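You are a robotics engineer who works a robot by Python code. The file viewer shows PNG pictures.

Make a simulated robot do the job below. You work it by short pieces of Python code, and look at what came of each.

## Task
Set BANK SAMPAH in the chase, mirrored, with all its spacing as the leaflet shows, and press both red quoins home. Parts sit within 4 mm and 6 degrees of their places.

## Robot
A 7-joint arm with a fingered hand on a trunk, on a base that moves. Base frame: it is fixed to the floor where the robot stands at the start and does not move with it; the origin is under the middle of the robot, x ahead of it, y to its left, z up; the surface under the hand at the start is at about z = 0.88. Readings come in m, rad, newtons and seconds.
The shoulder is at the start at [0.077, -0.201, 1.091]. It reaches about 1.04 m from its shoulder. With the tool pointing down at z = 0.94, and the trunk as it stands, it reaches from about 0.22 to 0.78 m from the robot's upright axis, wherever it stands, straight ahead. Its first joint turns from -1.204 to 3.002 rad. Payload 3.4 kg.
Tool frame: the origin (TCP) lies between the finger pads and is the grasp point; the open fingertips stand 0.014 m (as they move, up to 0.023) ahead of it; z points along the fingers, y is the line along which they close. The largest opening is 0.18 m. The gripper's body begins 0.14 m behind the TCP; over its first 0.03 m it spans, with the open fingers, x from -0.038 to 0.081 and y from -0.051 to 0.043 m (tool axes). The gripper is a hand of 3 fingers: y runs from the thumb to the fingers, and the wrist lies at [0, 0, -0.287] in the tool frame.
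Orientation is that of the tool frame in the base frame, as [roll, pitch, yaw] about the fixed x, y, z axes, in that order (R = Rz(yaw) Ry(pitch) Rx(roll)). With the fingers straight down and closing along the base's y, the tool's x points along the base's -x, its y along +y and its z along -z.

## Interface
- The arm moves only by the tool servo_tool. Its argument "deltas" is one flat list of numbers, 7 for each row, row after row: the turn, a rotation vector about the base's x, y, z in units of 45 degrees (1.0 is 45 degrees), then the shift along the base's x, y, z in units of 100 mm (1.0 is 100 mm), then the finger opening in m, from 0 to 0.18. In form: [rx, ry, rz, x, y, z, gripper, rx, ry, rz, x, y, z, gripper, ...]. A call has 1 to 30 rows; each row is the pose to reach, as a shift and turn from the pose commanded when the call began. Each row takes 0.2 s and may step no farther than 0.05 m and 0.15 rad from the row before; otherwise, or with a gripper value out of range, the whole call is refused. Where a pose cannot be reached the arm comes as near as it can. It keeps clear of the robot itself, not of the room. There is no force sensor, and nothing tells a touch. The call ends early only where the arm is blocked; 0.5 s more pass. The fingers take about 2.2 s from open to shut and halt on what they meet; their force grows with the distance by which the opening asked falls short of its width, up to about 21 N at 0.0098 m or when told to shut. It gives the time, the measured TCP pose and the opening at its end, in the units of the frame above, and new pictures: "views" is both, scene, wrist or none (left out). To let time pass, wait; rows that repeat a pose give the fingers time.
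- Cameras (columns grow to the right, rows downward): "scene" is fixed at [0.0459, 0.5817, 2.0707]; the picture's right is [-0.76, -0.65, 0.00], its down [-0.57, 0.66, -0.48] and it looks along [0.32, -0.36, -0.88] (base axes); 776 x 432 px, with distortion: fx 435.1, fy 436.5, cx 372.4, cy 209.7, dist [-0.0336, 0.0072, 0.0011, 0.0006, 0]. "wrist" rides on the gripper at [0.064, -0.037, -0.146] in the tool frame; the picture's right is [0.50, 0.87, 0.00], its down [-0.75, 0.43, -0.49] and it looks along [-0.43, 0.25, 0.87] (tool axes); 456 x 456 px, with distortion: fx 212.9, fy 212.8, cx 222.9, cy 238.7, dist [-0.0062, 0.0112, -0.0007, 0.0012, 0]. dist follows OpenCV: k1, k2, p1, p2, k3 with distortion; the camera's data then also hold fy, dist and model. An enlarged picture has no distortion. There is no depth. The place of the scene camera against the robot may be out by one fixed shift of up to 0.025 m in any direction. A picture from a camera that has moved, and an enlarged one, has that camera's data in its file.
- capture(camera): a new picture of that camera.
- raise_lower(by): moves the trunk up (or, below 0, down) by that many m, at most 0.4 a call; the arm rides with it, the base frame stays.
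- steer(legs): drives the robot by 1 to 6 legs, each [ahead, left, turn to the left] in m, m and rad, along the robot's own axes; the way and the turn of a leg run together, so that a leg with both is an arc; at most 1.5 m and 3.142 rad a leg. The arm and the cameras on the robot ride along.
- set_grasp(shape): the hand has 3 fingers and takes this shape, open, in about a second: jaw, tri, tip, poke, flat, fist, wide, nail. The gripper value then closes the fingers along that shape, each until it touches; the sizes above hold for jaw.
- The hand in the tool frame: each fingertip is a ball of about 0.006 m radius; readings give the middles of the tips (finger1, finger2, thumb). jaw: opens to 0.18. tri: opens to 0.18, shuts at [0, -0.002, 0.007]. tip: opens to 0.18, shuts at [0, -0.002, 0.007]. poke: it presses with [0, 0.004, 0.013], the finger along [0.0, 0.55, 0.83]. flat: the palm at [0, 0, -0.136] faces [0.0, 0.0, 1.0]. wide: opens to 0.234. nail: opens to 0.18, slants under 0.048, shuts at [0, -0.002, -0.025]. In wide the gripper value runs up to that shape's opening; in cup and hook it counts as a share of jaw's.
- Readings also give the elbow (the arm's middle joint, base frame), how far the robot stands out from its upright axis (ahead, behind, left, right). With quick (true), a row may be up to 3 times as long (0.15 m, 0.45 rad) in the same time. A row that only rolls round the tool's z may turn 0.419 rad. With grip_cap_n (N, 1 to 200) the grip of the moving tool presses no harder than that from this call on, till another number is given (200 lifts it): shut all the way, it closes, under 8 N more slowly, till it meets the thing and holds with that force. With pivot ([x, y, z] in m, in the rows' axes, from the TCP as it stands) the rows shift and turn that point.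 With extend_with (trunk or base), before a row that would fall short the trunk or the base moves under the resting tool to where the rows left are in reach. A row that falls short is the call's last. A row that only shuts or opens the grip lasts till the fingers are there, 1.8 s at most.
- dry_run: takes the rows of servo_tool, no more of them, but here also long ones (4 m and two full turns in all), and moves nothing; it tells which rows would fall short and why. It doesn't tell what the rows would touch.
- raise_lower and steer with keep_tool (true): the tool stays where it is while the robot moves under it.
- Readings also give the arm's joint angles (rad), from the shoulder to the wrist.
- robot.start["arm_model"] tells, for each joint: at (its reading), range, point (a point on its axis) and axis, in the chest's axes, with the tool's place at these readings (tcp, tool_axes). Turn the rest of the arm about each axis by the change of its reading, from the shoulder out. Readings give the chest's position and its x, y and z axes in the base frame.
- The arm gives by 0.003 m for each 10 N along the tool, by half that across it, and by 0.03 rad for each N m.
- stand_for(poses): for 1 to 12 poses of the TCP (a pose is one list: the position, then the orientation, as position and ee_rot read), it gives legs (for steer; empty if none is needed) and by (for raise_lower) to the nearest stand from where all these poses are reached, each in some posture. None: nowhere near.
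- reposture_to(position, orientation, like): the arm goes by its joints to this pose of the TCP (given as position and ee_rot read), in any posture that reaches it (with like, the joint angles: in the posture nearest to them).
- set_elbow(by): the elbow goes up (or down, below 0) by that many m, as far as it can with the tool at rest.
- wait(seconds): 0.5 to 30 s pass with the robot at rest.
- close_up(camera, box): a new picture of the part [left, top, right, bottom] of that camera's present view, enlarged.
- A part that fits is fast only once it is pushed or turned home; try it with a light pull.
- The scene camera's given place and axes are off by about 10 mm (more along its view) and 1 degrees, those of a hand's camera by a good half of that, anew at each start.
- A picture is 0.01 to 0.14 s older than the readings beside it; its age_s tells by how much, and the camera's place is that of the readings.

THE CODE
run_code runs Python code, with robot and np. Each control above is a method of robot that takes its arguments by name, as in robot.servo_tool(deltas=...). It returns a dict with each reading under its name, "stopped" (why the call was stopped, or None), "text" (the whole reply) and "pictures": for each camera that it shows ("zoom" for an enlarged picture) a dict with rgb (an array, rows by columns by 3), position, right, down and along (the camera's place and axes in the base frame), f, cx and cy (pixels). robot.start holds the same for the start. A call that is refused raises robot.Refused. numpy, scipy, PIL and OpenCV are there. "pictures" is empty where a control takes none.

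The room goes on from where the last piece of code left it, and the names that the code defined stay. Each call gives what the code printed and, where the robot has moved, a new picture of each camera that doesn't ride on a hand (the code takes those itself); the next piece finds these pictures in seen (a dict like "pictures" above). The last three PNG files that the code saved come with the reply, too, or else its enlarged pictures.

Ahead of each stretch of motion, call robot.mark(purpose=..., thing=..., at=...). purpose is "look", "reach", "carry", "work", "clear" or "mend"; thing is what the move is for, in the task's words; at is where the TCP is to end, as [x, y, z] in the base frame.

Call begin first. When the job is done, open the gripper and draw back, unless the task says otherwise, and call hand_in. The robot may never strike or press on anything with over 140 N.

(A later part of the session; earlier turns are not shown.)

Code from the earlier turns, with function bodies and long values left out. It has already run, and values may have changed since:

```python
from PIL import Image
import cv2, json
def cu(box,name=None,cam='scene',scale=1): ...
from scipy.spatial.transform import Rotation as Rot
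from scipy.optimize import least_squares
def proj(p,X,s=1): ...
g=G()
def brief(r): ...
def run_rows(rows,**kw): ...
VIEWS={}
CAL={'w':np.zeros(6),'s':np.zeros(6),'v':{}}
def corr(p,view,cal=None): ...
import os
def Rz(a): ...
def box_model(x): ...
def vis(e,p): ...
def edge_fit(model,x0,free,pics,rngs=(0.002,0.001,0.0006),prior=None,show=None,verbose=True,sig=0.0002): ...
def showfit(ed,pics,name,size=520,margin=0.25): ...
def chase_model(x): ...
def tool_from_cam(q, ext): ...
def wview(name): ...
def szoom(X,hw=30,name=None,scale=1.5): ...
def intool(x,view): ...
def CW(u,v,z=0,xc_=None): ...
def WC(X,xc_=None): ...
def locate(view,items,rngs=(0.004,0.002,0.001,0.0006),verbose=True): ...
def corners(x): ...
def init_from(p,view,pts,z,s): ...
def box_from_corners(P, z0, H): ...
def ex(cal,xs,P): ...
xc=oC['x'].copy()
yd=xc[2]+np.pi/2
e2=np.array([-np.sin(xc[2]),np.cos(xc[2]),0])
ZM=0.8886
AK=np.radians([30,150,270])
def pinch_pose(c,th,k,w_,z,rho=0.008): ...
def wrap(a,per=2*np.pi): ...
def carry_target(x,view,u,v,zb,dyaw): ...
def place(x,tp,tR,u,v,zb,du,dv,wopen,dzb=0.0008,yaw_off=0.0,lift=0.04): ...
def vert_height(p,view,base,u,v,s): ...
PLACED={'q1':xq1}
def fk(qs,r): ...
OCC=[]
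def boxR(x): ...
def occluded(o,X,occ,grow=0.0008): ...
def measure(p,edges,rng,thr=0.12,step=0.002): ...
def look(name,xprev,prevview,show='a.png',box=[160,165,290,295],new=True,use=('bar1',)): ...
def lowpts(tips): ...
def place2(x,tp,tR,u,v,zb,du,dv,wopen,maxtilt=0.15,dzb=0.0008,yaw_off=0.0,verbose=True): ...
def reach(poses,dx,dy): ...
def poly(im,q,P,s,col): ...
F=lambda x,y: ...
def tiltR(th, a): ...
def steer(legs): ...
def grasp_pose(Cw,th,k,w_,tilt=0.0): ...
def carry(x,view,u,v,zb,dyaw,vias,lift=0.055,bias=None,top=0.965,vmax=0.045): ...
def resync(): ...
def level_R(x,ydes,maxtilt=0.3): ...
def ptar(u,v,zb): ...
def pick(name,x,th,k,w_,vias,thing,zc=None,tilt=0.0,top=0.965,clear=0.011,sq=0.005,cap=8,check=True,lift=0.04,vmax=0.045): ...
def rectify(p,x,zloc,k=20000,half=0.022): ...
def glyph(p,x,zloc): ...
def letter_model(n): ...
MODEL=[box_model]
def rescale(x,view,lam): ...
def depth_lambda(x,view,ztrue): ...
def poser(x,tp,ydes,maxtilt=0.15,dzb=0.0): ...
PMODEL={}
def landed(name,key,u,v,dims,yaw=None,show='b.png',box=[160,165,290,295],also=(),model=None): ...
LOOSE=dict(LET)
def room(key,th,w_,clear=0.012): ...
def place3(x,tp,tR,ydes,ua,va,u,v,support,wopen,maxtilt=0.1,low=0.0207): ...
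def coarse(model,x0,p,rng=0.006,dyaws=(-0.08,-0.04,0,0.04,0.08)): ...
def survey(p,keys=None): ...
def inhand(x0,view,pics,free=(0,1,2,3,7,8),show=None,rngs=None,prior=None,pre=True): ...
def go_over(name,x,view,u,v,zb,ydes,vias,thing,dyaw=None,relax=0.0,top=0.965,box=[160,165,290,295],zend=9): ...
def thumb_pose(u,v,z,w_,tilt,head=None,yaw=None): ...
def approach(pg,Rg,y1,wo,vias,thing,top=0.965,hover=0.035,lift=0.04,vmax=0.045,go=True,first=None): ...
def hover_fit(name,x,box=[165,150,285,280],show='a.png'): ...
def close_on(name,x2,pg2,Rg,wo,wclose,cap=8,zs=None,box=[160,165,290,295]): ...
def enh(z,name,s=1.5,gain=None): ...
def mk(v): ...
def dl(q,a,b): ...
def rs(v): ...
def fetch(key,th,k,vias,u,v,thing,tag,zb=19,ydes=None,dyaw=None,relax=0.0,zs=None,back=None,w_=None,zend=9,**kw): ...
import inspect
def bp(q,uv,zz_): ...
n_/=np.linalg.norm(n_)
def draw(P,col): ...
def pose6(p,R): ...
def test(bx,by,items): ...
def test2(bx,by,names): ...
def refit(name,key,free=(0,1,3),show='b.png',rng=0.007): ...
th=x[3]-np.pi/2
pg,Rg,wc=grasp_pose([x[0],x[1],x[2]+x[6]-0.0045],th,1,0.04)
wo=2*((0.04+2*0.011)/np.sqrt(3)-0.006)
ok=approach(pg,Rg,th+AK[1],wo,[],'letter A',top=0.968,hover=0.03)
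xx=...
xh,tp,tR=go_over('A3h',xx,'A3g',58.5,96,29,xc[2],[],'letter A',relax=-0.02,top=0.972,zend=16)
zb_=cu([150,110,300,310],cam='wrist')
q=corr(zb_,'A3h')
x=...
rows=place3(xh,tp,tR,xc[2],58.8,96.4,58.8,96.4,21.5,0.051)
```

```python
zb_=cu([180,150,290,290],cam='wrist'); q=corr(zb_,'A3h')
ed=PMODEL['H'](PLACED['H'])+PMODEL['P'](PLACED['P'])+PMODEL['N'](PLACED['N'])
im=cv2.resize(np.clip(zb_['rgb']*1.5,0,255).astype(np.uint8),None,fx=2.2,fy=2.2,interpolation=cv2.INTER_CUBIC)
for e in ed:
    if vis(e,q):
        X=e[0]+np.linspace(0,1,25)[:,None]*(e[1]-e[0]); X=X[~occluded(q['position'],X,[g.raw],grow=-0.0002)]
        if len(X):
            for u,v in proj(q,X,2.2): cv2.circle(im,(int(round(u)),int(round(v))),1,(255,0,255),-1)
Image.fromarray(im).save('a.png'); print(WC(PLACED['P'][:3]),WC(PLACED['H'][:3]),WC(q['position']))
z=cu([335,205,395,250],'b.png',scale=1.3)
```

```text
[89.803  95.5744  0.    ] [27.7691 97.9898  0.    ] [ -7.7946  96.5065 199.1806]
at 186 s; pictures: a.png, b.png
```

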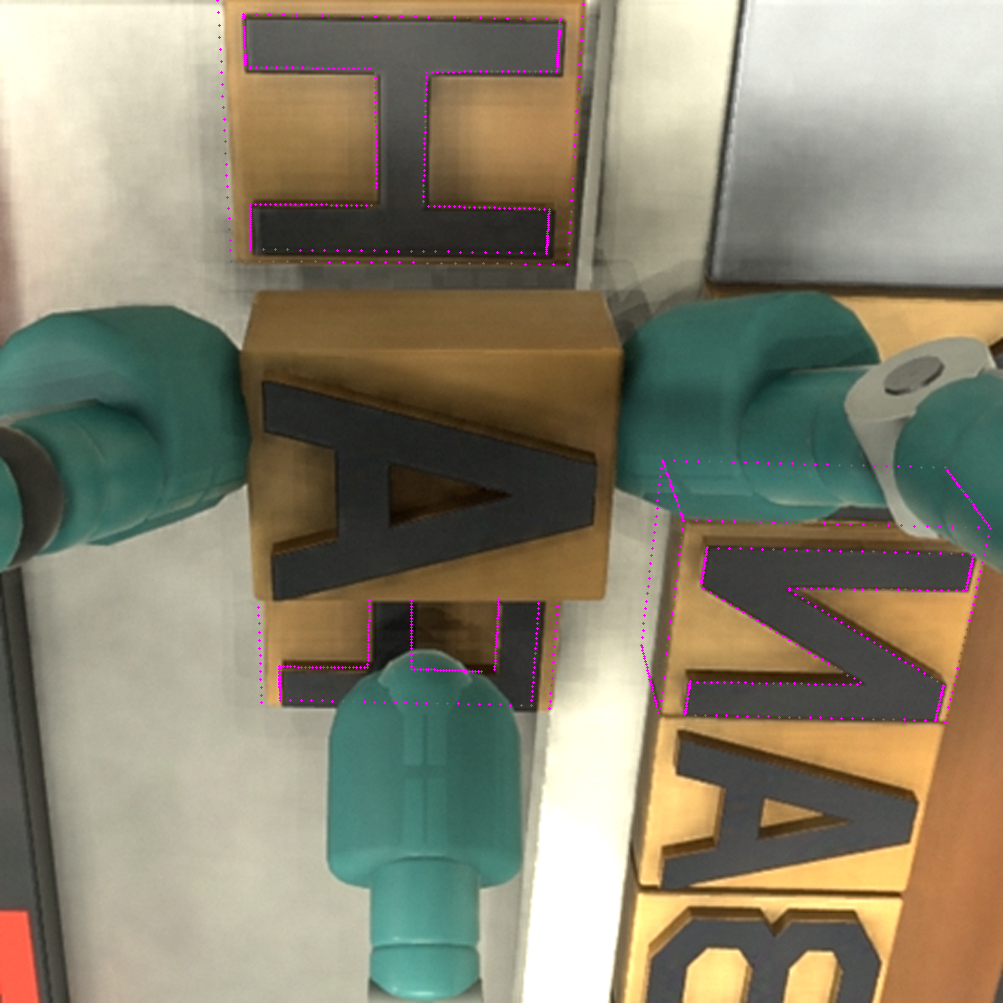

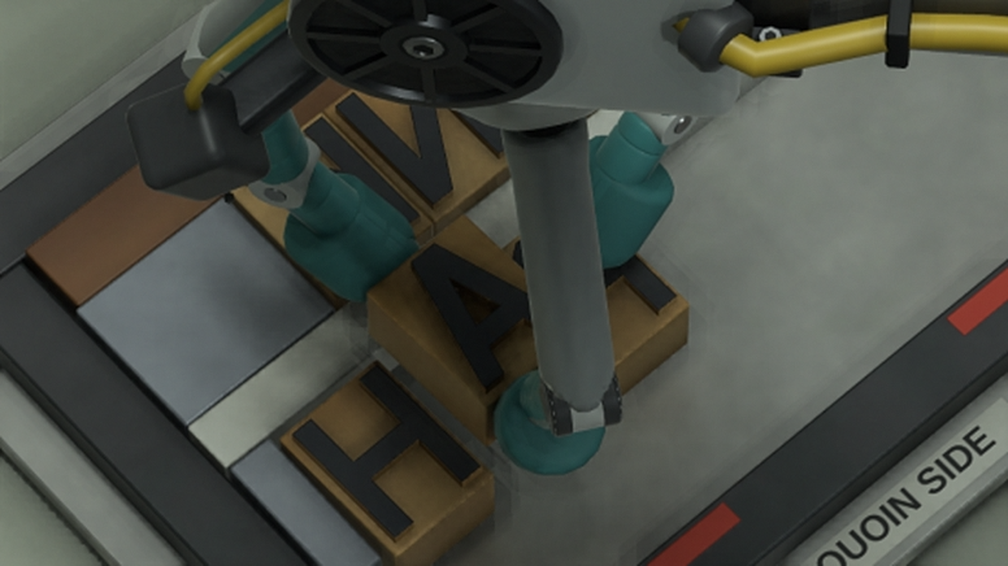

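```python
rows=place3(xh,tp,tR,xc[2],59.0,96.4,59.0,96.4,21.5,0.051); rows=rows[:3]+rows[4:]
robot.mark(purpose='carry',thing='letter A',at=list(map(float,rows[-1][0])))
r=run_rows(rows[:-2]); brief(r)
xh2,tp2,tR2=look('A3i',g.raw,'A3h',show='c.png')
```

```text
release height 14.8
t 187.4 pos [0.4097, 0.1575, 0.9399] rot [3.132, 0.014, 0.909] w 0.0412 stop None
 tips [[0.0246, 0.0152, 0.0069], [-0.0171, 0.0095, 0.0061], [0.0002, -0.028, 0.0067]] q [1.297, 1.787, -1.292, 2.384, 1.574, -1.511, 1.272] base [0.0764, 0.6273, 0.009] elbow [0.0606, 0.0451, 1.252]
A3i n 346 med 0.20 [-0.0003 -0.0028  0.0017 -0.0067  0.001   0.0002] tcp [0.408  0.1577 0.9379] -cmd [-0.0011 -0.0009 -0.0015] [-0.0136  0.0006  0.0005]
n [133] med|r| mm 0.14 x [ 0.4098  0.1677  0.9129 -0.132   0.04    0.03    0.0198  0.0001 -0.0323]
held at [58.1667 98.9634 16.5326] yaw err 0.002672918846743144 seat [ 0.0094 -0.0049  0.0149] was [ 0.0085 -0.0049  0.0164]
[[73.2, 118.6, 15.9], [43.2, 118.7, 15.9], [73.1, 78.6, 17.2], [43.1, 78.7, 17.2]]
at 187 s; pictures: scene, c.png
```

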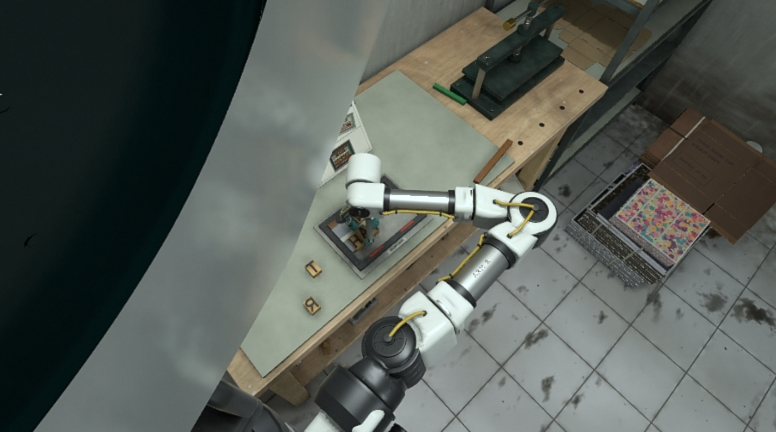

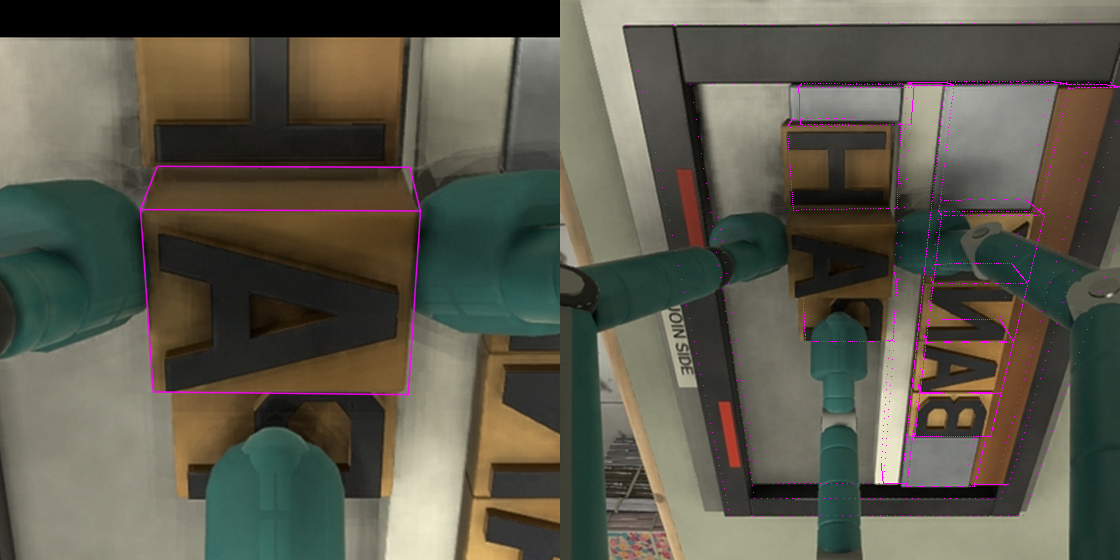

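```python
def seed(name,tp,tR):
    V=VIEWS[name]
    def res(d):
        cal=dict(CAL); cal['v']={name:d}; p,R=tool_from_cam(corr(V,name,cal),CAL['w']); return np.r_[p-tp,Rot.from_matrix(R@tR.T).as_rotvec()*0.2]*1000
    CAL['v'][name]=least_squares(res,np.zeros(6),x_scale=0.001).x
def allov(name,za2,fn,extra=(),size=900):
    q=corr(za2,name); im=cv2.resize(np.clip(za2['rgb']*1.3,0,255).astype(np.uint8),(size,int(size*za2['rgb'].shape[0]/za2['rgb'].shape[1])),interpolation=cv2.INTER_CUBIC); s=size/za2['rgb'].shape[1]
    e_all=list(chase_model(xc))
    for k_,it in PLACED.items(): e_all+=PMODEL.get(k_,box_model)(it)
    for it in extra: e_all+=box_model(it)
    for e in e_all:
        if vis(e,q):
            X=e[0]+np.linspace(0,1,max(int(np.linalg.norm(e[1]-e[0])/0.0015),4))[:,None]*(e[1]-e[0]); X=X[~occluded(q['position'],X,list(PLACED.values())+list(extra),grow=-0.0002)&((X-q['position'])@q['along']>0.03)]
            if len(X):
                for u,v in proj(q,X,s):
                    if 0<=u<im.shape[1]-1 and 0<=v<im.shape[0]-1: im[int(round(v)),int(round(u))]=(255,0,255)
    Image.fromarray(im).save(fn)
def known_edges(keys=('K','N','A1','B')):
    ed=list(chase_model(xc))
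    for k_ in keys: ed+=[e for e in PMODEL.get(k_,box_model)(PLACED[k_]) if e[2] is None]
    return ed
print(PMODEL.keys())
za=cu([0,0,456,400],cam='wrist'); za2=cu([90,90,360,360],cam='wrist')
seed('A3i',g.p+(tp-VIEWS['A3h']['cmd'][0]),g.R); print(CAL['v']['A3i'])
allov('A3i',za2,'a.png')
OCC[:]=list(PLACED.values())+[xh2]; ed=chase_model(xc); tp2,tR2=locate('A3i',[(za,ed),(za2,ed)],rngs=(0.002,0.001,0.0006)); OCC[:]=[]
allov('A3i',za2,'b.png')
```

```text
dict_keys(['N', 'K', 'A1', 'B', 'P', 'H'])
[ 0.0029 -0.0005  0.0021  0.0069 -0.0003  0.    ]
A3i n 411 med 0.17 [ 0.0029 -0.0007  0.0008  0.0005  0.0011  0.    ] tcp [0.4112 0.157  0.9392] -cmd [ 0.0021 -0.0016 -0.0002] [-0.0065 -0.0004  0.0007]
at 187 s; pictures: a.png, b.png
```

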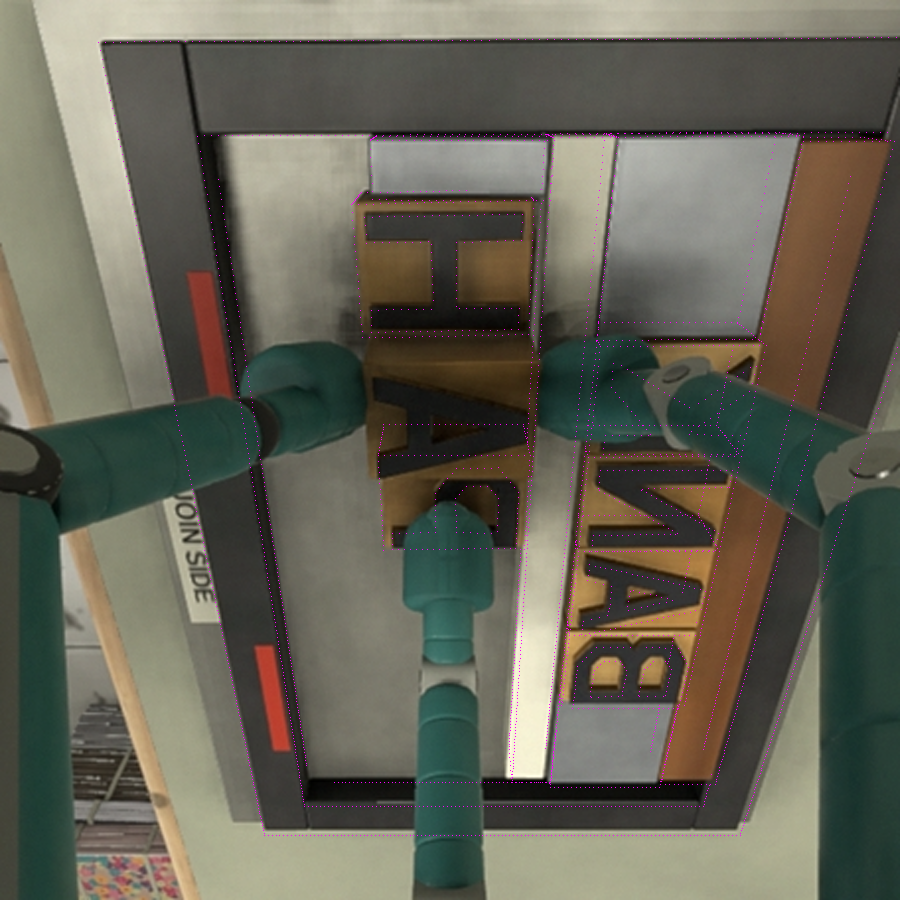

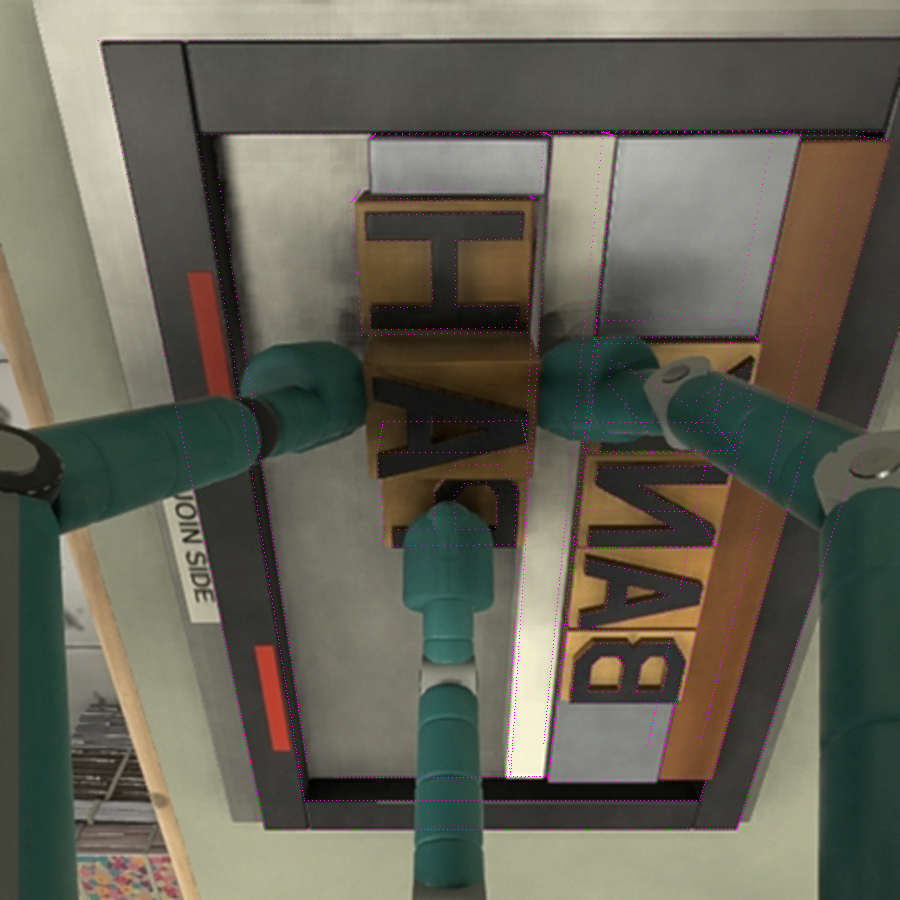

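```python
def predict(xprev,prevview,tp,tR):
    c,Rb=intool(xprev,prevview); cw=tp+tR@c; Rw=tR@Rb; yaw=np.arctan2(Rw[1,0],Rw[0,0]); t=Rot.from_matrix(Rz(-yaw)@Rw).as_euler('xyz')
    return np.r_[cw[:2],cw[2]-xprev[6]/2,yaw,xprev[4:7],t[:2]]
x0=predict(g.raw,'A3h',tp2,tR2); print(WC(x0[:3]))
zb_=cu([160,165,290,295],cam='wrist'); MODEL[0]=letter_model('A3')
x=edge_fit(MODEL[0],x0,(0,1,2,3,7,8),[corr(zb_,'A3i')],rngs=(0.001,0.0006),prior=[.01,.01,.002,.1,.1,.1]); print(WC(x[:3]),intool(x,'A3i')[0],np.round([WC(X) for X in corners(x)[:4]],1))
showfit(MODEL[0](x),[corr(zb_,'A3i')],'a.png',size=600,margin=0.5)
z=cu([345,212,385,242],'b.png',scale=1.3)
```

```text
[59.0956 96.0734 16.3067]
n [129] med|r| mm 0.15 x [ 0.413   0.1671  0.9142 -0.1305  0.04    0.03    0.0198  0.0079 -0.0296]
[58.3273 95.6791 17.8789] [ 0.0094 -0.005   0.0149] [[ 73.3 115.3  17.2]
 [ 43.3 115.4  17.4]
 [ 73.2  75.3  18.4]
 [ 43.2  75.5  18.6]]
at 187 s; pictures: a.png, b.png
```

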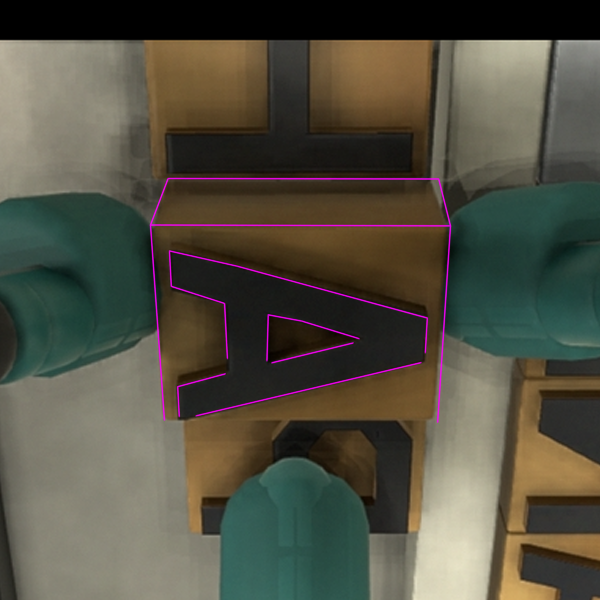

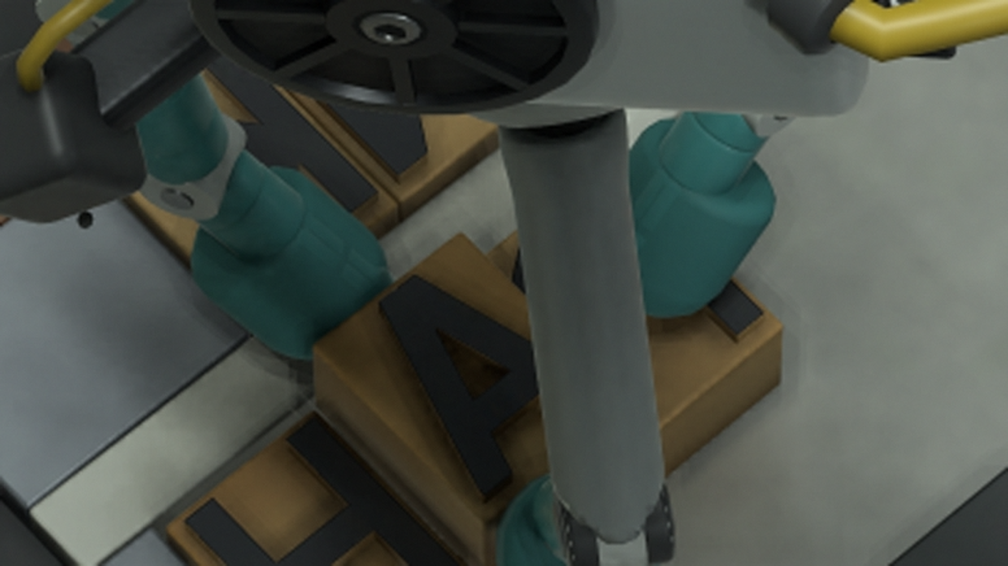

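```python
p_=g.p+[0,0,0.0022]-e2*0.0002
r=run_rows([(p_,g.R,g.grip),(p_,g.R,g.grip),(p_,g.R,0.051),(p_,g.R,0.051)]); brief(r)
def landed2(name,key,u,v,dims,yaw,model,also=(),off=None,show='b.png'):
    V=wview(name); za=cu([0,0,456,400],cam='wrist'); za2=cu([90,90,360,360],cam='wrist')
    PLACED[key]=np.r_[CW(u,v,0),yaw,dims]
    if model is not None: PMODEL[key]=model
    if off is not None: seed(name,g.p+off,g.R)
    OCC[:]=list(PLACED.values()); ed=chase_model(xc); tp,tR=locate(name,[(za,ed),(za2,ed)],rngs=(0.003,0.002,0.001,0.0006)); OCC[:]=[]; ims=[]
    for k_ in (key,)+tuple(also):
        PLACED[k_]=refit(name,k_,show='tmp.png',rng=0.0048 if k_==key else 0.004); ims.append(cv2.resize(np.array(Image.open('tmp.png')),(450,450),interpolation=cv2.INTER_AREA)); os.remove('tmp.png')
    Image.fromarray(np.hstack(ims)).save(show); allov(name,za2,'a.png',size=800); return tp,tR
tp,tR=landed2('A3p','A3',59,96,[0.04,0.03,0.0198],xc[2],letter_model('A3'),also=('P','H'),off=np.array([0.002,-0.0015,-0.0015]))
```

```text
t 189.1 pos [0.4098, 0.1583, 0.9404] rot [3.132, 0.014, 0.909] w 0.0507 stop None
 tips [[0.0282, 0.0159, 0.0079], [-0.0271, 0.015, 0.0072], [-0.0001, -0.0309, 0.0068]] q [1.297, 1.791, -1.288, 2.386, 1.58, -1.515, 1.271] base [0.0764, 0.6273, 0.009] elbow [0.0614, 0.0511, 1.2527]
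A3p n 417 med 0.19 [ 0.0013 -0.001   0.      0.0008  0.0004  0.0003] tcp [0.4105 0.157  0.9406] -cmd [ 0.0015 -0.0013 -0.001 ] [-0.0061 -0.0006  0.0007]
n [124] med|r| mm 0.12 x [ 0.4117  0.1673  0.8964 -0.1549  0.04    0.03    0.0198]
A3 at [58.32 97.01  0.  ] yaw err -0.020 []
n [122] med|r| mm 0.15 x [ 0.4093  0.1348  0.8964 -0.1251  0.04    0.03    0.0198]
P at [90.88 95.01  0.  ] yaw err 0.010 []
n [137] med|r| mm 0.12 x [0.4154 0.1978 0.8964 2.9998 0.04   0.03   0.0198]
H at [27.59 97.49  0.  ] yaw err -0.007 []
at 189 s; pictures: scene, b.png, a.png
```

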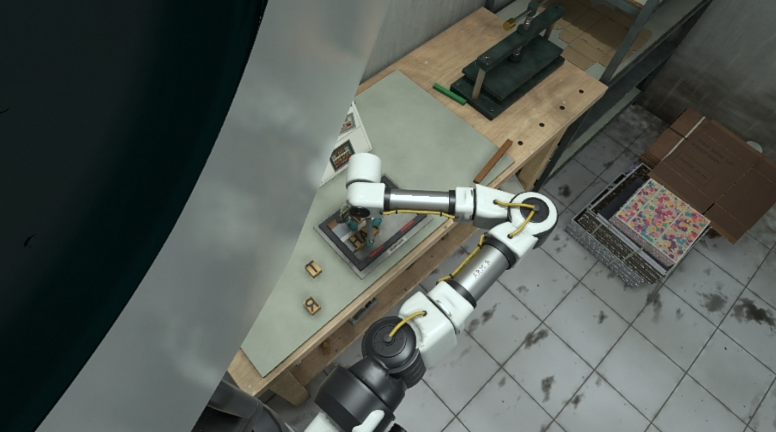

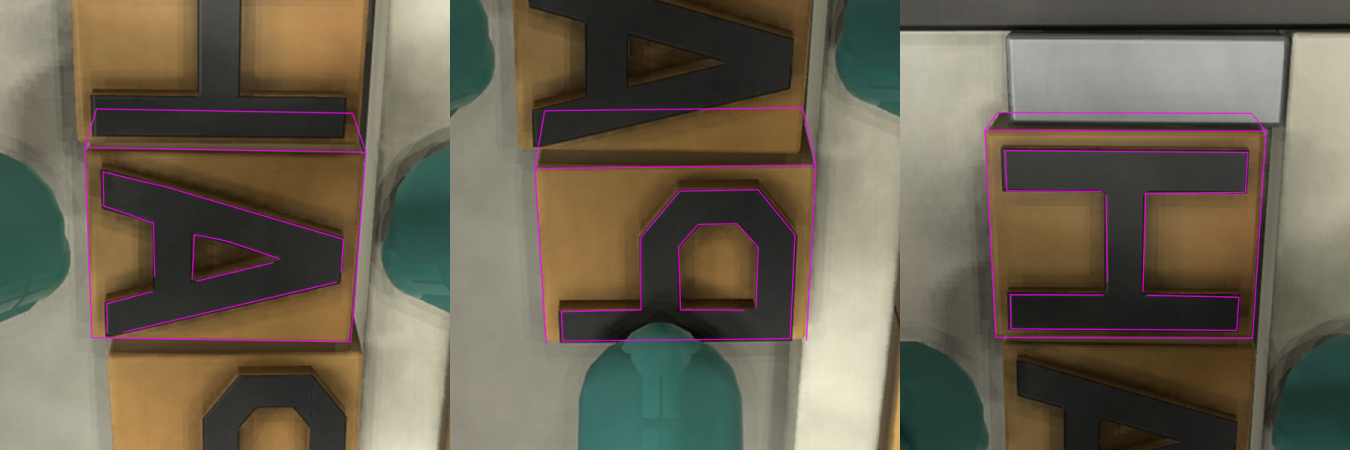

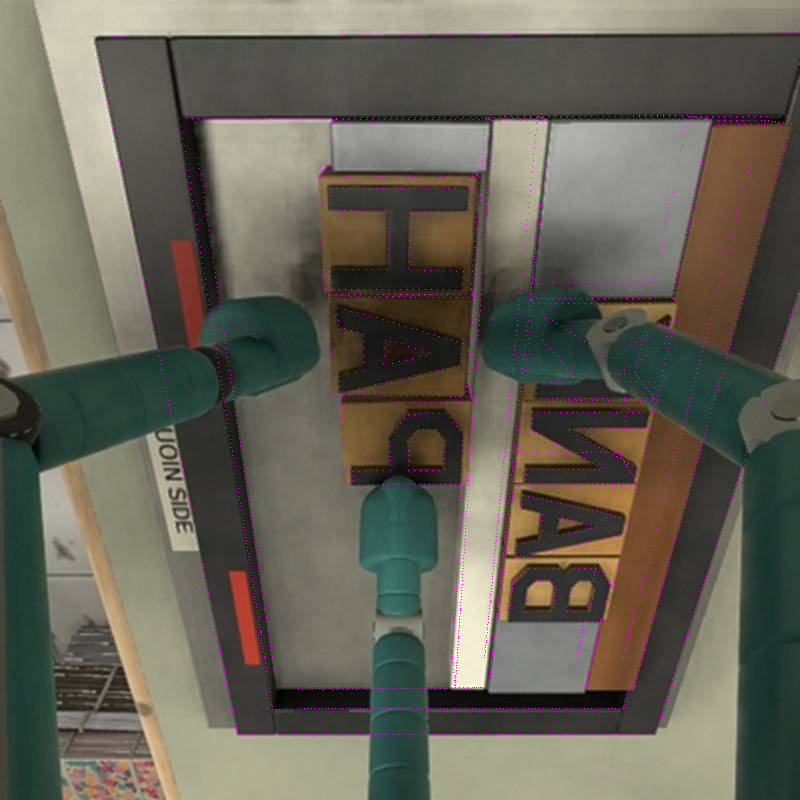

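```python
x=LOOSE['M']; MODEL[0]=letter_model('M'); th=x[3]+np.pi/2; print(room('M',th,0.04,clear=0.010))
pg,Rg,wc=grasp_pose([x[0],x[1],x[2]+x[6]-0.0045],th,2,0.04); wo=2*((0.04+2*0.010)/np.sqrt(3)-0.006); print(pg,wc,wo)
VM=[(0.58,0.41),(0.73,0.45)]
ok=approach(pg,Rg,th+AK[2]-2*np.pi,wo,VM,'letter M',top=0.97,hover=0.033,lift=0.03)
if ok:
    x2,tp,tR=hover_fit('Mv',x); print(x2,tp,Rot.from_matrix(tR@Rg.T).as_rotvec())
    d=(x2[:2]-x[:2])-(tp-g.p)[:2]; print('offset',d)
    za=cu([0,0,456,456],cam='wrist'); enh(za,'b.png',1.8)
```

```text
[(0.009, 'Q2'), (0.073, 'Q1'), (0.017, 'Q1')]
[0.8216 0.4289 0.9149] 0.0440029761113937 0.057282032302755095
t 193.9 pos [0.8208, 0.4285, 0.9464] rot [3.139, 0.001, 0.72] w 0.0563 stop None
 tips [[0.03, 0.0166, 0.0081], [-0.0299, 0.0173, 0.008], [-0.0001, -0.0354, 0.0077]] q [1.515, 0.412, -1.326, 1.054, 1.381, -1.702, 1.473] base [0.0764, 0.6273, 0.009] elbow [0.4727, 0.306, 1.2]
n [206] med|r| mm 0.23 x [0.829  0.4164 0.8886 0.7231 0.04   0.036  0.0198 0.     0.    ]
fit-known [-0.0018 -0.002   0.      0.0041] tp-cmd [-0.0009 -0.002   0.0012]
[0.829  0.4164 0.8886 0.7231 0.04   0.036  0.0198] [0.8207 0.4269 0.9491] [-0.0021  0.0006  0.0034]
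offset [-0.0009  0.    ]
at 194 s; pictures: scene, a.png, b.png
```

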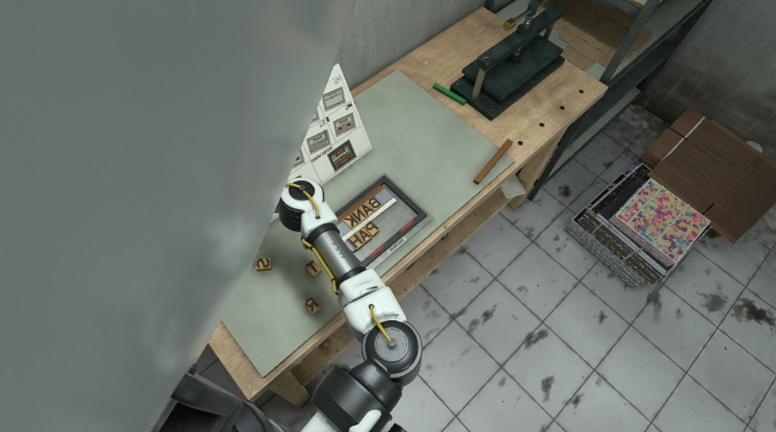

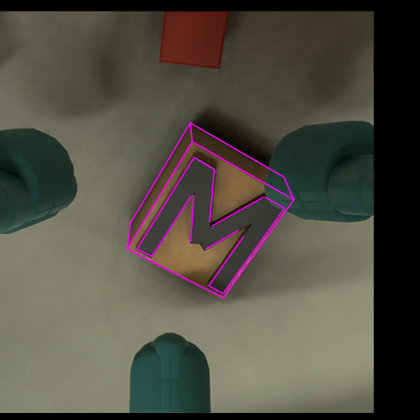

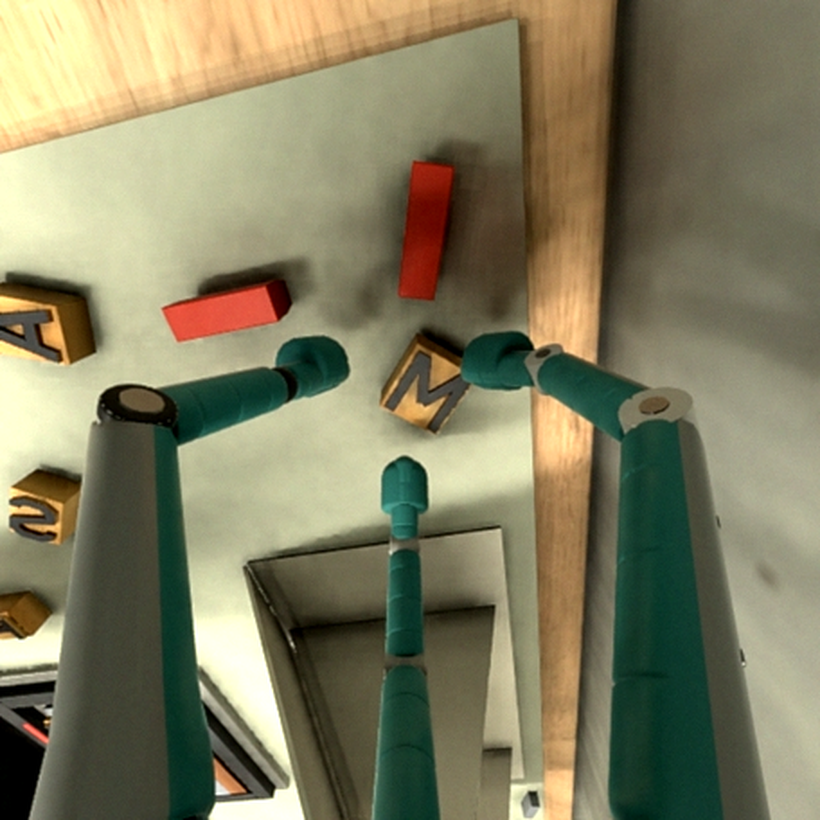

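```python
QZ={'Q1':[cu([185,70,290,180],cam='wrist')],'Q2':[cu([75,120,175,220],cam='wrist')]}
tpM,tRM=tp.copy(),tR.copy(); offM=x2[:2]-x[:2]
zs=cu([318,172,408,242],'b.png',scale=1.5); keep={k:v.copy() for k,v in PLACED.items()}; survey(corr(zs,'S'),keys=['K','N','A1','B','H','A3','P'])
pg2=pg+np.r_[d,0]; g.wc=wc
xx=close_on('Mg',x2,pg2,Rg,wo,wc-0.005); g.lam=depth_lambda(xx,'Mg',ZM); print('lam',g.lam,xx)
```

```text
K [60.2 40.4] 0.001 | N [90.  40.5] 0.004 | A1 [120.   40.6] 0.008 | B [151.5  40.6] 0.002 | H [27.2 98.1] -0.009 | A3 [58.2 97.5] -0.023 | P [90.6 95.4] 0.010 | 
t 196.6 pos [0.8202, 0.4295, 0.9147] rot [3.139, 0.001, 0.72] w 0.0397 stop None
 tips [[0.025, 0.0139, 0.0081], [-0.0249, 0.0148, 0.0081], [0.0003, -0.025, 0.0061]] q [1.482, 0.414, -1.36, 1.052, 1.379, -1.644, 1.471] base [0.0764, 0.6273, 0.009] elbow [0.4729, 0.3035, 1.185]
n [197] med|r| mm 0.12 x [ 0.8277  0.4159  0.8889  0.7235  0.04    0.036   0.0198  0.01   -0.0131]
seat [-0.0014  0.0134  0.0173]
lam 0.9967804161939442 [ 0.8277  0.4159  0.8889  0.7235  0.04    0.036   0.0198  0.01   -0.0131]
at 197 s; pictures: scene, b.png, c.png
```

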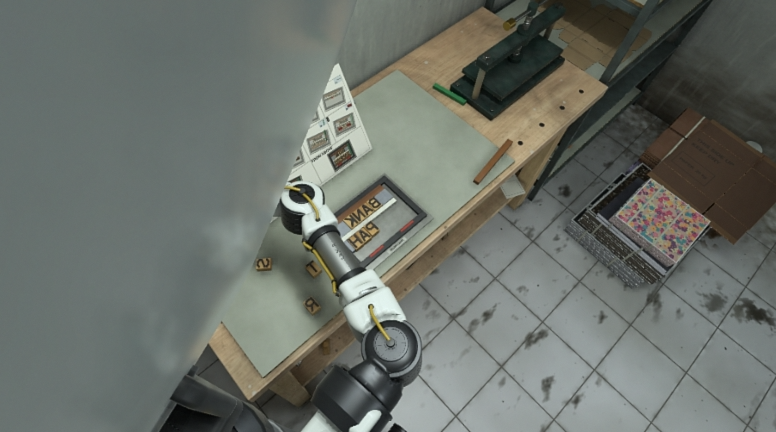

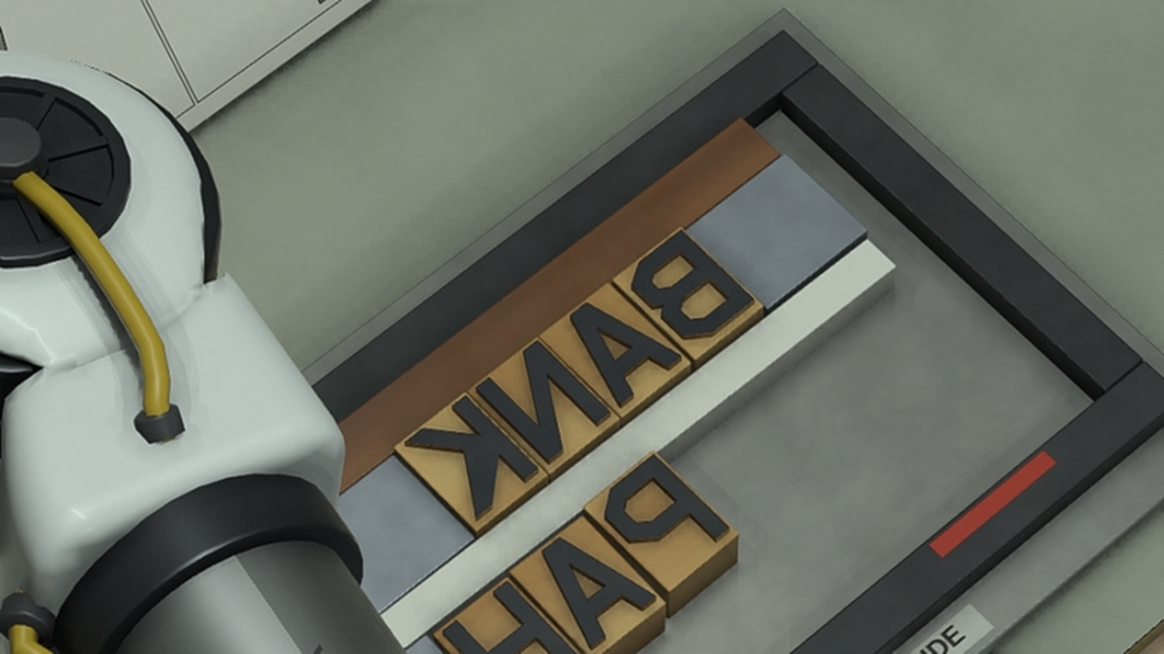

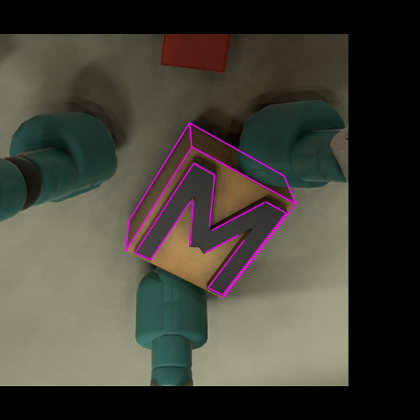

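```python
src=inspect.getsource(look).replace("CAL['v'][name]=np.zeros(6)","seed(name,g.p+g.off,g.R)")
open('look2.py','w').write(src); exec(compile(src,'look2.py','exec'))
g.off=np.array([0.001,-0.0012,-0.0012])
g.xx=xx; LOOSE.pop('M')
xh,tp,tR=go_over('Mh',xx,'Mg',126,98,29,xc[2],VM[::-1],'letter M',top=0.972,zend=16)
```

```text
t 201.9 pos [0.4036, 0.113, 0.9522] rot [3.139, 0.002, -0.137] w 0.0387 stop None
 tips [[0.0238, 0.0124, 0.0066], [-0.0239, 0.0127, 0.0066], [0.0003, -0.025, 0.0061]] q [1.251, 1.85, -1.229, 2.29, 1.634, -1.503, 2.164] base [0.0764, 0.6272, 0.009] elbow [0.042, 0.0524, 1.2666]
Mh n 337 med 0.14 [ 0.0023 -0.0014  0.0004  0.0007 -0.0015  0.0002] tcp [0.4049 0.1111 0.9514] -cmd [ 0.0003 -0.0023 -0.0006] [0.002  0.0013 0.0037]
n [184] med|r| mm 0.11 x [ 0.4034  0.0994  0.9264 -0.1348  0.04    0.036   0.0198 -0.0085 -0.022 ]
held at [126.747   96.1678  30.074 ] yaw err -0.00019289766280339293 seat [0.0001 0.0118 0.0151] was [-0.0014  0.0134  0.0173]
[[144.8, 116.0, 29.8], [108.8, 115.9, 29.5], [144.8, 76.0, 30.7], [108.8, 75.9, 30.4]]
rescaled [126.5843  95.9567  30.5931]
at 202 s; pictures: scene, a.png
```

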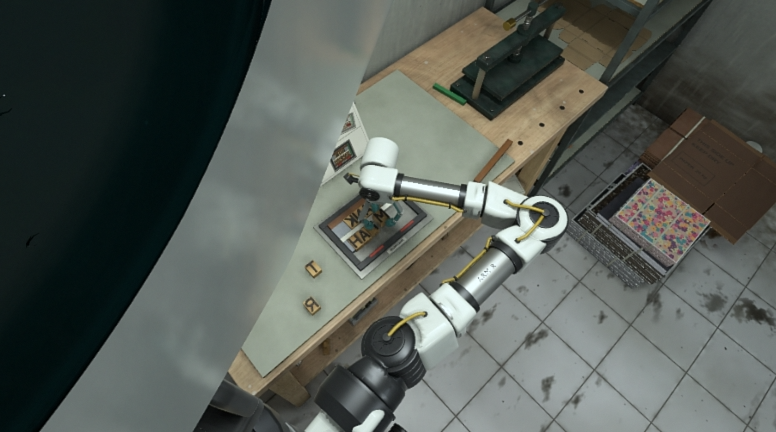

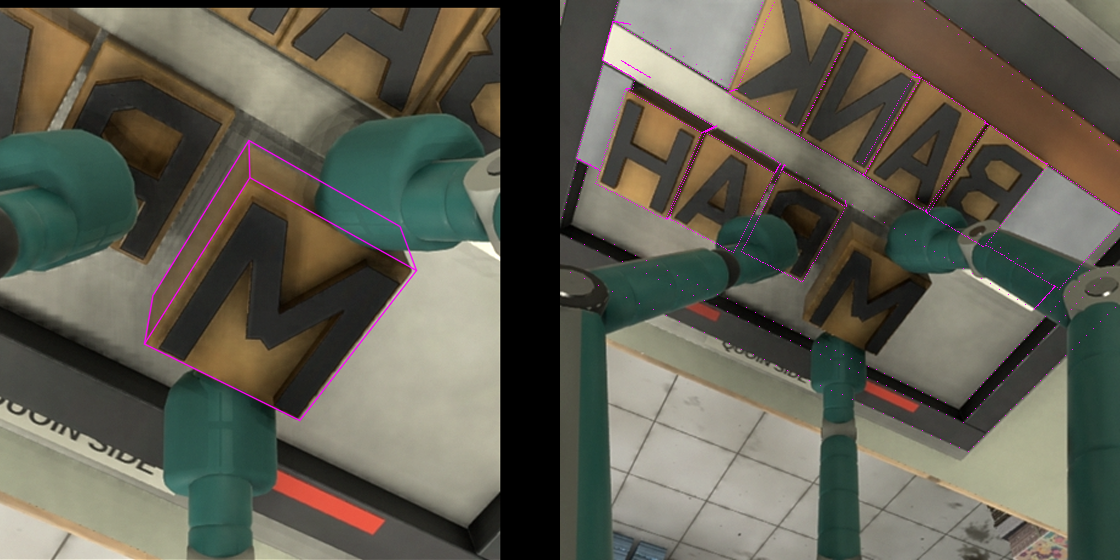

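```python
zb_=cu([170,175,280,285],cam='wrist'); q=corr(zb_,'Mh')
x0=predict(rescale(xx,'Mg',g.lam),'Mg',tp,tR); print(WC(x0[:3]),x0[3]-xc[2],x0[7:])
showfit(MODEL[0](x0),[q],'a.png',size=600,margin=0.3)
for pr in (0.0003,0.002,0.02):
    x=edge_fit(MODEL[0],x0,(0,1,2,3,7,8),[q],rngs=(0.001,0.0006,0.0004),prior=[.01,.01,pr,.1,.1,.1]); print(WC(x[:3]),intool(x,'Mh')[0])
showfit(MODEL[0](x),[q],'b.png',size=600,margin=0.3)
```

```text
[128.2007  97.3879  28.42  ] 0.00010076085624832753 [ 0.0116 -0.013 ]
n [172] med|r| mm 0.13 x [ 0.402   0.099   0.9243 -0.1448  0.04    0.036   0.0198  0.0204  0.0072]
[127.3655  97.4519  27.9599] [-0.0012  0.0124  0.0172]
n [174] med|r| mm 0.13 x [ 0.4019  0.0989  0.9241 -0.1449  0.04    0.036   0.0198  0.0204  0.0071]
[127.4064  97.508   27.7723] [-0.0013  0.0124  0.0174]
n [175] med|r| mm 0.13 x [ 0.4019  0.0989  0.924  -0.1453  0.04    0.036   0.0198  0.0209  0.0066]
[127.4255  97.5447  27.6617] [-0.0013  0.0125  0.0175]
at 202 s; pictures: a.png, b.png
```

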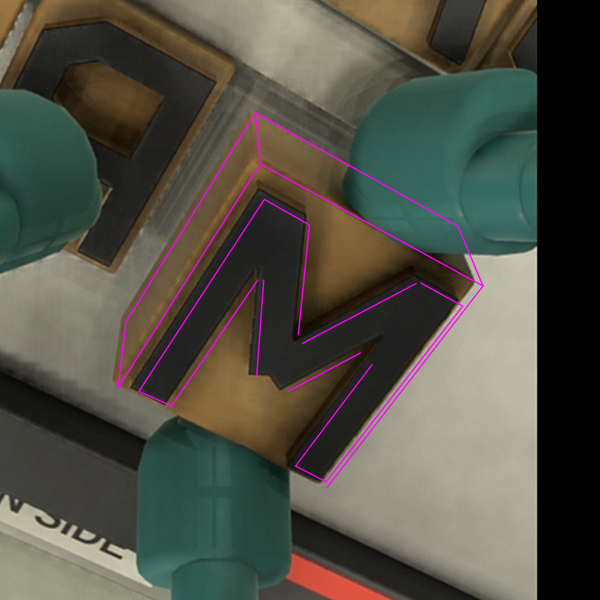

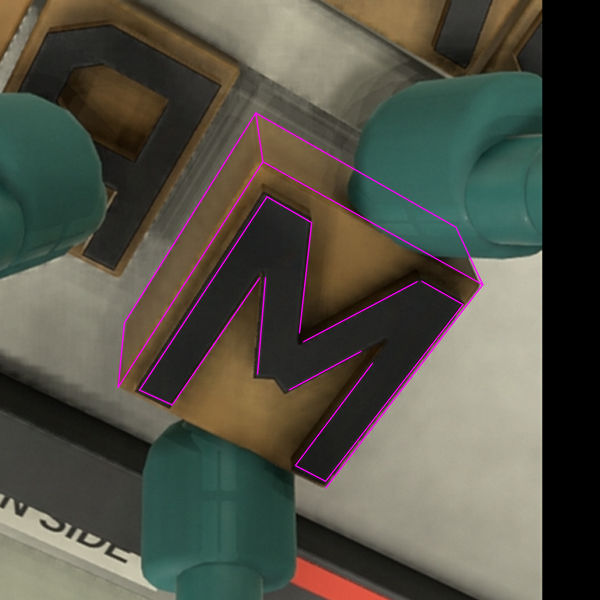

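```python
xm=np.r_[CW(127.1,97.0,28.4),xc[2]-0.005,0.04,0.036,0.0198,0.005,-0.005]
rows=place3(xm,tp,tR,xc[2],126.5,96.8,119.9,96.4,22.6,0.051)
robot.mark(purpose='carry',thing='letter M',at=list(map(float,rows[-1][0])))
r=run_rows(rows); brief(r)
g.off=tp-VIEWS['Mh']['cmd'][0]
tp,tR=landed2('Mp','M',120.5,96,[0.04,0.036,0.0198],xc[2],letter_model('M'),also=('P','A3'),off=g.off)
```

```text
release height 16.4
t 204.5 pos [0.4067, 0.1202, 0.9406] rot [3.136, 0.009, -0.136] w 0.0498 stop None
 tips [[0.0246, 0.0157, 0.0068], [-0.0239, 0.0158, 0.0058], [-0.0003, -0.0323, 0.0082]] q [1.232, 1.831, -1.243, 2.299, 1.607, -1.487, 2.194] base [0.0764, 0.6273, 0.009] elbow [0.0495, 0.0505, 1.2651]
Mp n 337 med 0.15 [ 0.0007 -0.0009 -0.0012  0.0037 -0.      0.0003] tcp [0.4079 0.1184 0.9397] -cmd [ 0.0017 -0.0021 -0.0002] [ 0.001   0.0001 -0.0015]
n [78] med|r| mm 0.17 x [ 0.4023  0.103   0.8964 -0.1265  0.04    0.036   0.0198]
M at [123.35  97.75   0.  ] yaw err 0.008 []
n [122] med|r| mm 0.15 x [ 0.4099  0.1379  0.8964 -0.1455  0.04    0.03    0.0198]
P at [87.72 94.86  0.  ] yaw err -0.011 []
n [70] med|r| mm 0.06 x [ 0.4122  0.1681  0.8964 -0.1425  0.04    0.03    0.0198]
A3 at [57.52 96.63  0.  ] yaw err -0.008 []
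at 204 s; pictures: scene, b.png, a.png
```

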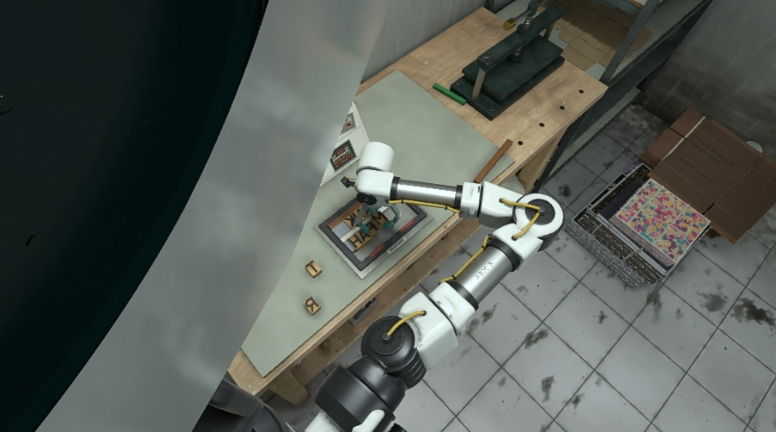

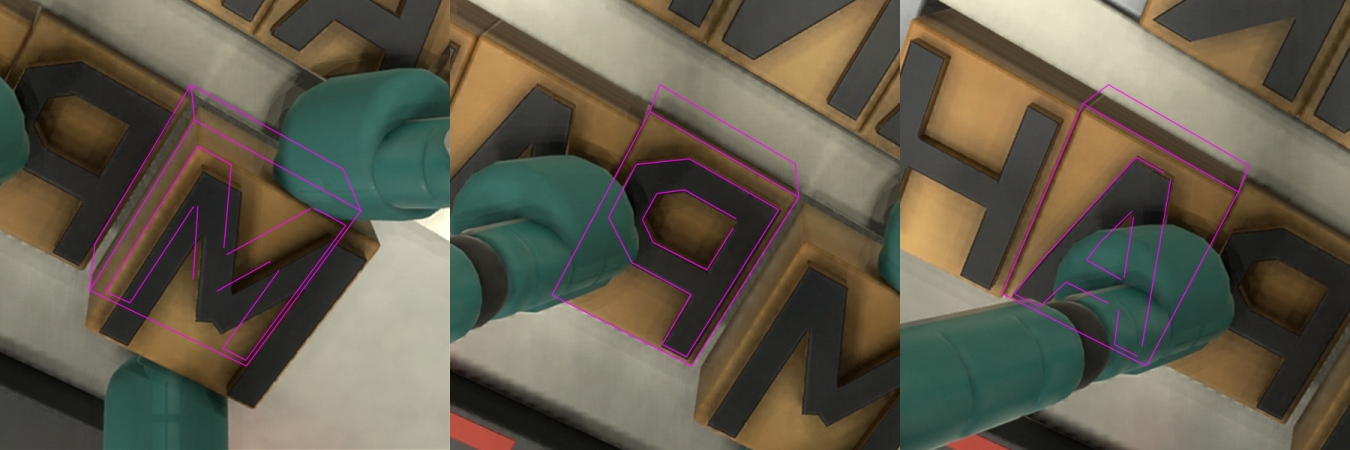

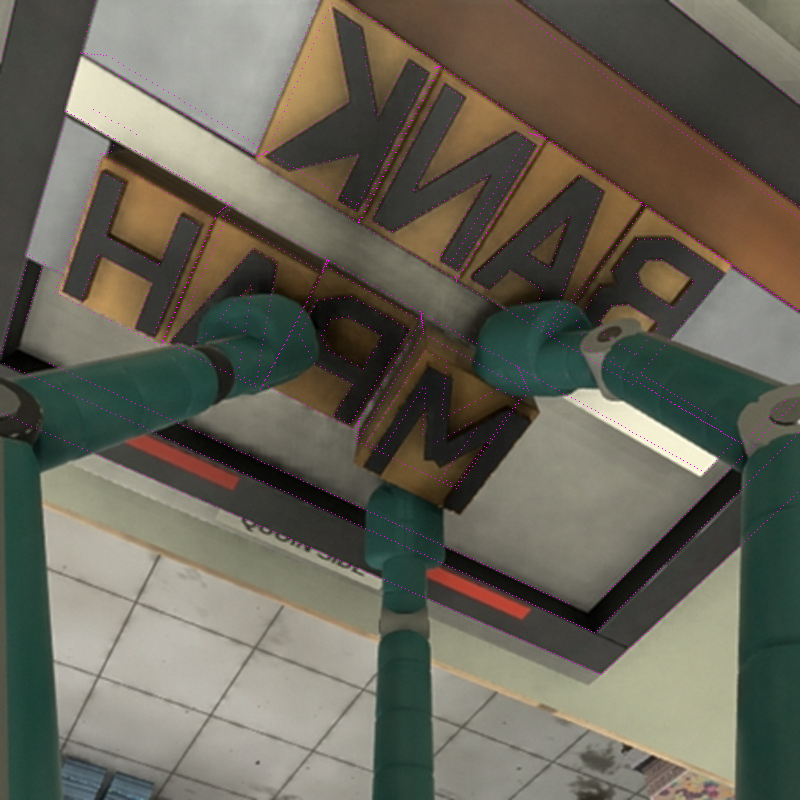

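```python
z=cu([352,196,396,236],'b.png',scale=1.6)
V=wview('Mq'); seed('Mq',tp,tR); zb_=cu([170,175,290,295],cam='wrist'); enh(zb_,'a.png',1.8); q=corr(zb_,'Mq')
best=[]
for z0_ in (4,8,12,16):
  for pit in (-0.3,0,0.3):
    x0=np.r_[CW(121,101,z0_),xc[2],0.04,0.036,0.0198,0,pit]; x0=coarse(MODEL[0],x0,q,rng=0.008)
    x=edge_fit(MODEL[0],x0,(0,1,2,3,7,8),[q],rngs=(0.003,0.002,0.001,0.0006),prior=[.02,.02,.02,.3,.5,.5],verbose=False); m=measure(q,MODEL[0](x),0.0004)
    best.append((len(m),x)); print(z0_,pit,len(m),np.round(WC(x[:3]),1),np.round([x[3]-xc[2],x[7],x[8]],3))
x=max(best,key=lambda t:t[0])[1]; showfit(MODEL[0](x),[q,corr(z,'S')],'c.png',size=600,margin=0.3); print(np.round([WC(X) for X in corners(x)],1))
```

```text
4 -0.3 136 [123.8 102.8  14.9] [ 0.094 -0.087 -0.38 ]
4 0 152 [120.3  93.4  22.5] [ 0.004  0.037 -0.039]
4 0.3 154 [120.2  93.3  22.6] [ 0.003  0.037 -0.037]
8 -0.3 124 [119.9 101.2  23.1] [ 0.096  0.039 -0.282]
8 0 183 [120.3  94.5  22.2] [-0.007  0.04   0.015]
8 0.3 180 [120.3  94.5  22.2] [-0.007  0.04   0.015]
12 -0.3 155 [120.2  93.3  22.6] [ 0.004  0.037 -0.041]
12 0 152 [120.3  93.4  22.5] [ 0.004  0.037 -0.039]
12 0.3 153 [120.3  93.4  22.6] [ 0.003  0.037 -0.036]
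16 -0.3 156 [120.3  93.3  22.5] [ 0.006  0.037 -0.043]
16 0 183 [120.3  94.5  22.2] [-0.006  0.04   0.014]
16 0.3 183 [120.3  94.5  22.2] [-0.008  0.04   0.016]
[[137.8 114.8  21.8]
 [101.8 114.5  23.2]
 [138.   74.8  21.2]
 [102.1  74.5  22.7]
 [138.6 114.5  41.6]
 [102.6 114.2  43. ]
 [138.8  74.5  41. ]
 [102.9  74.2  42.4]]
at 204 s; pictures: b.png, a.png, c.png
```

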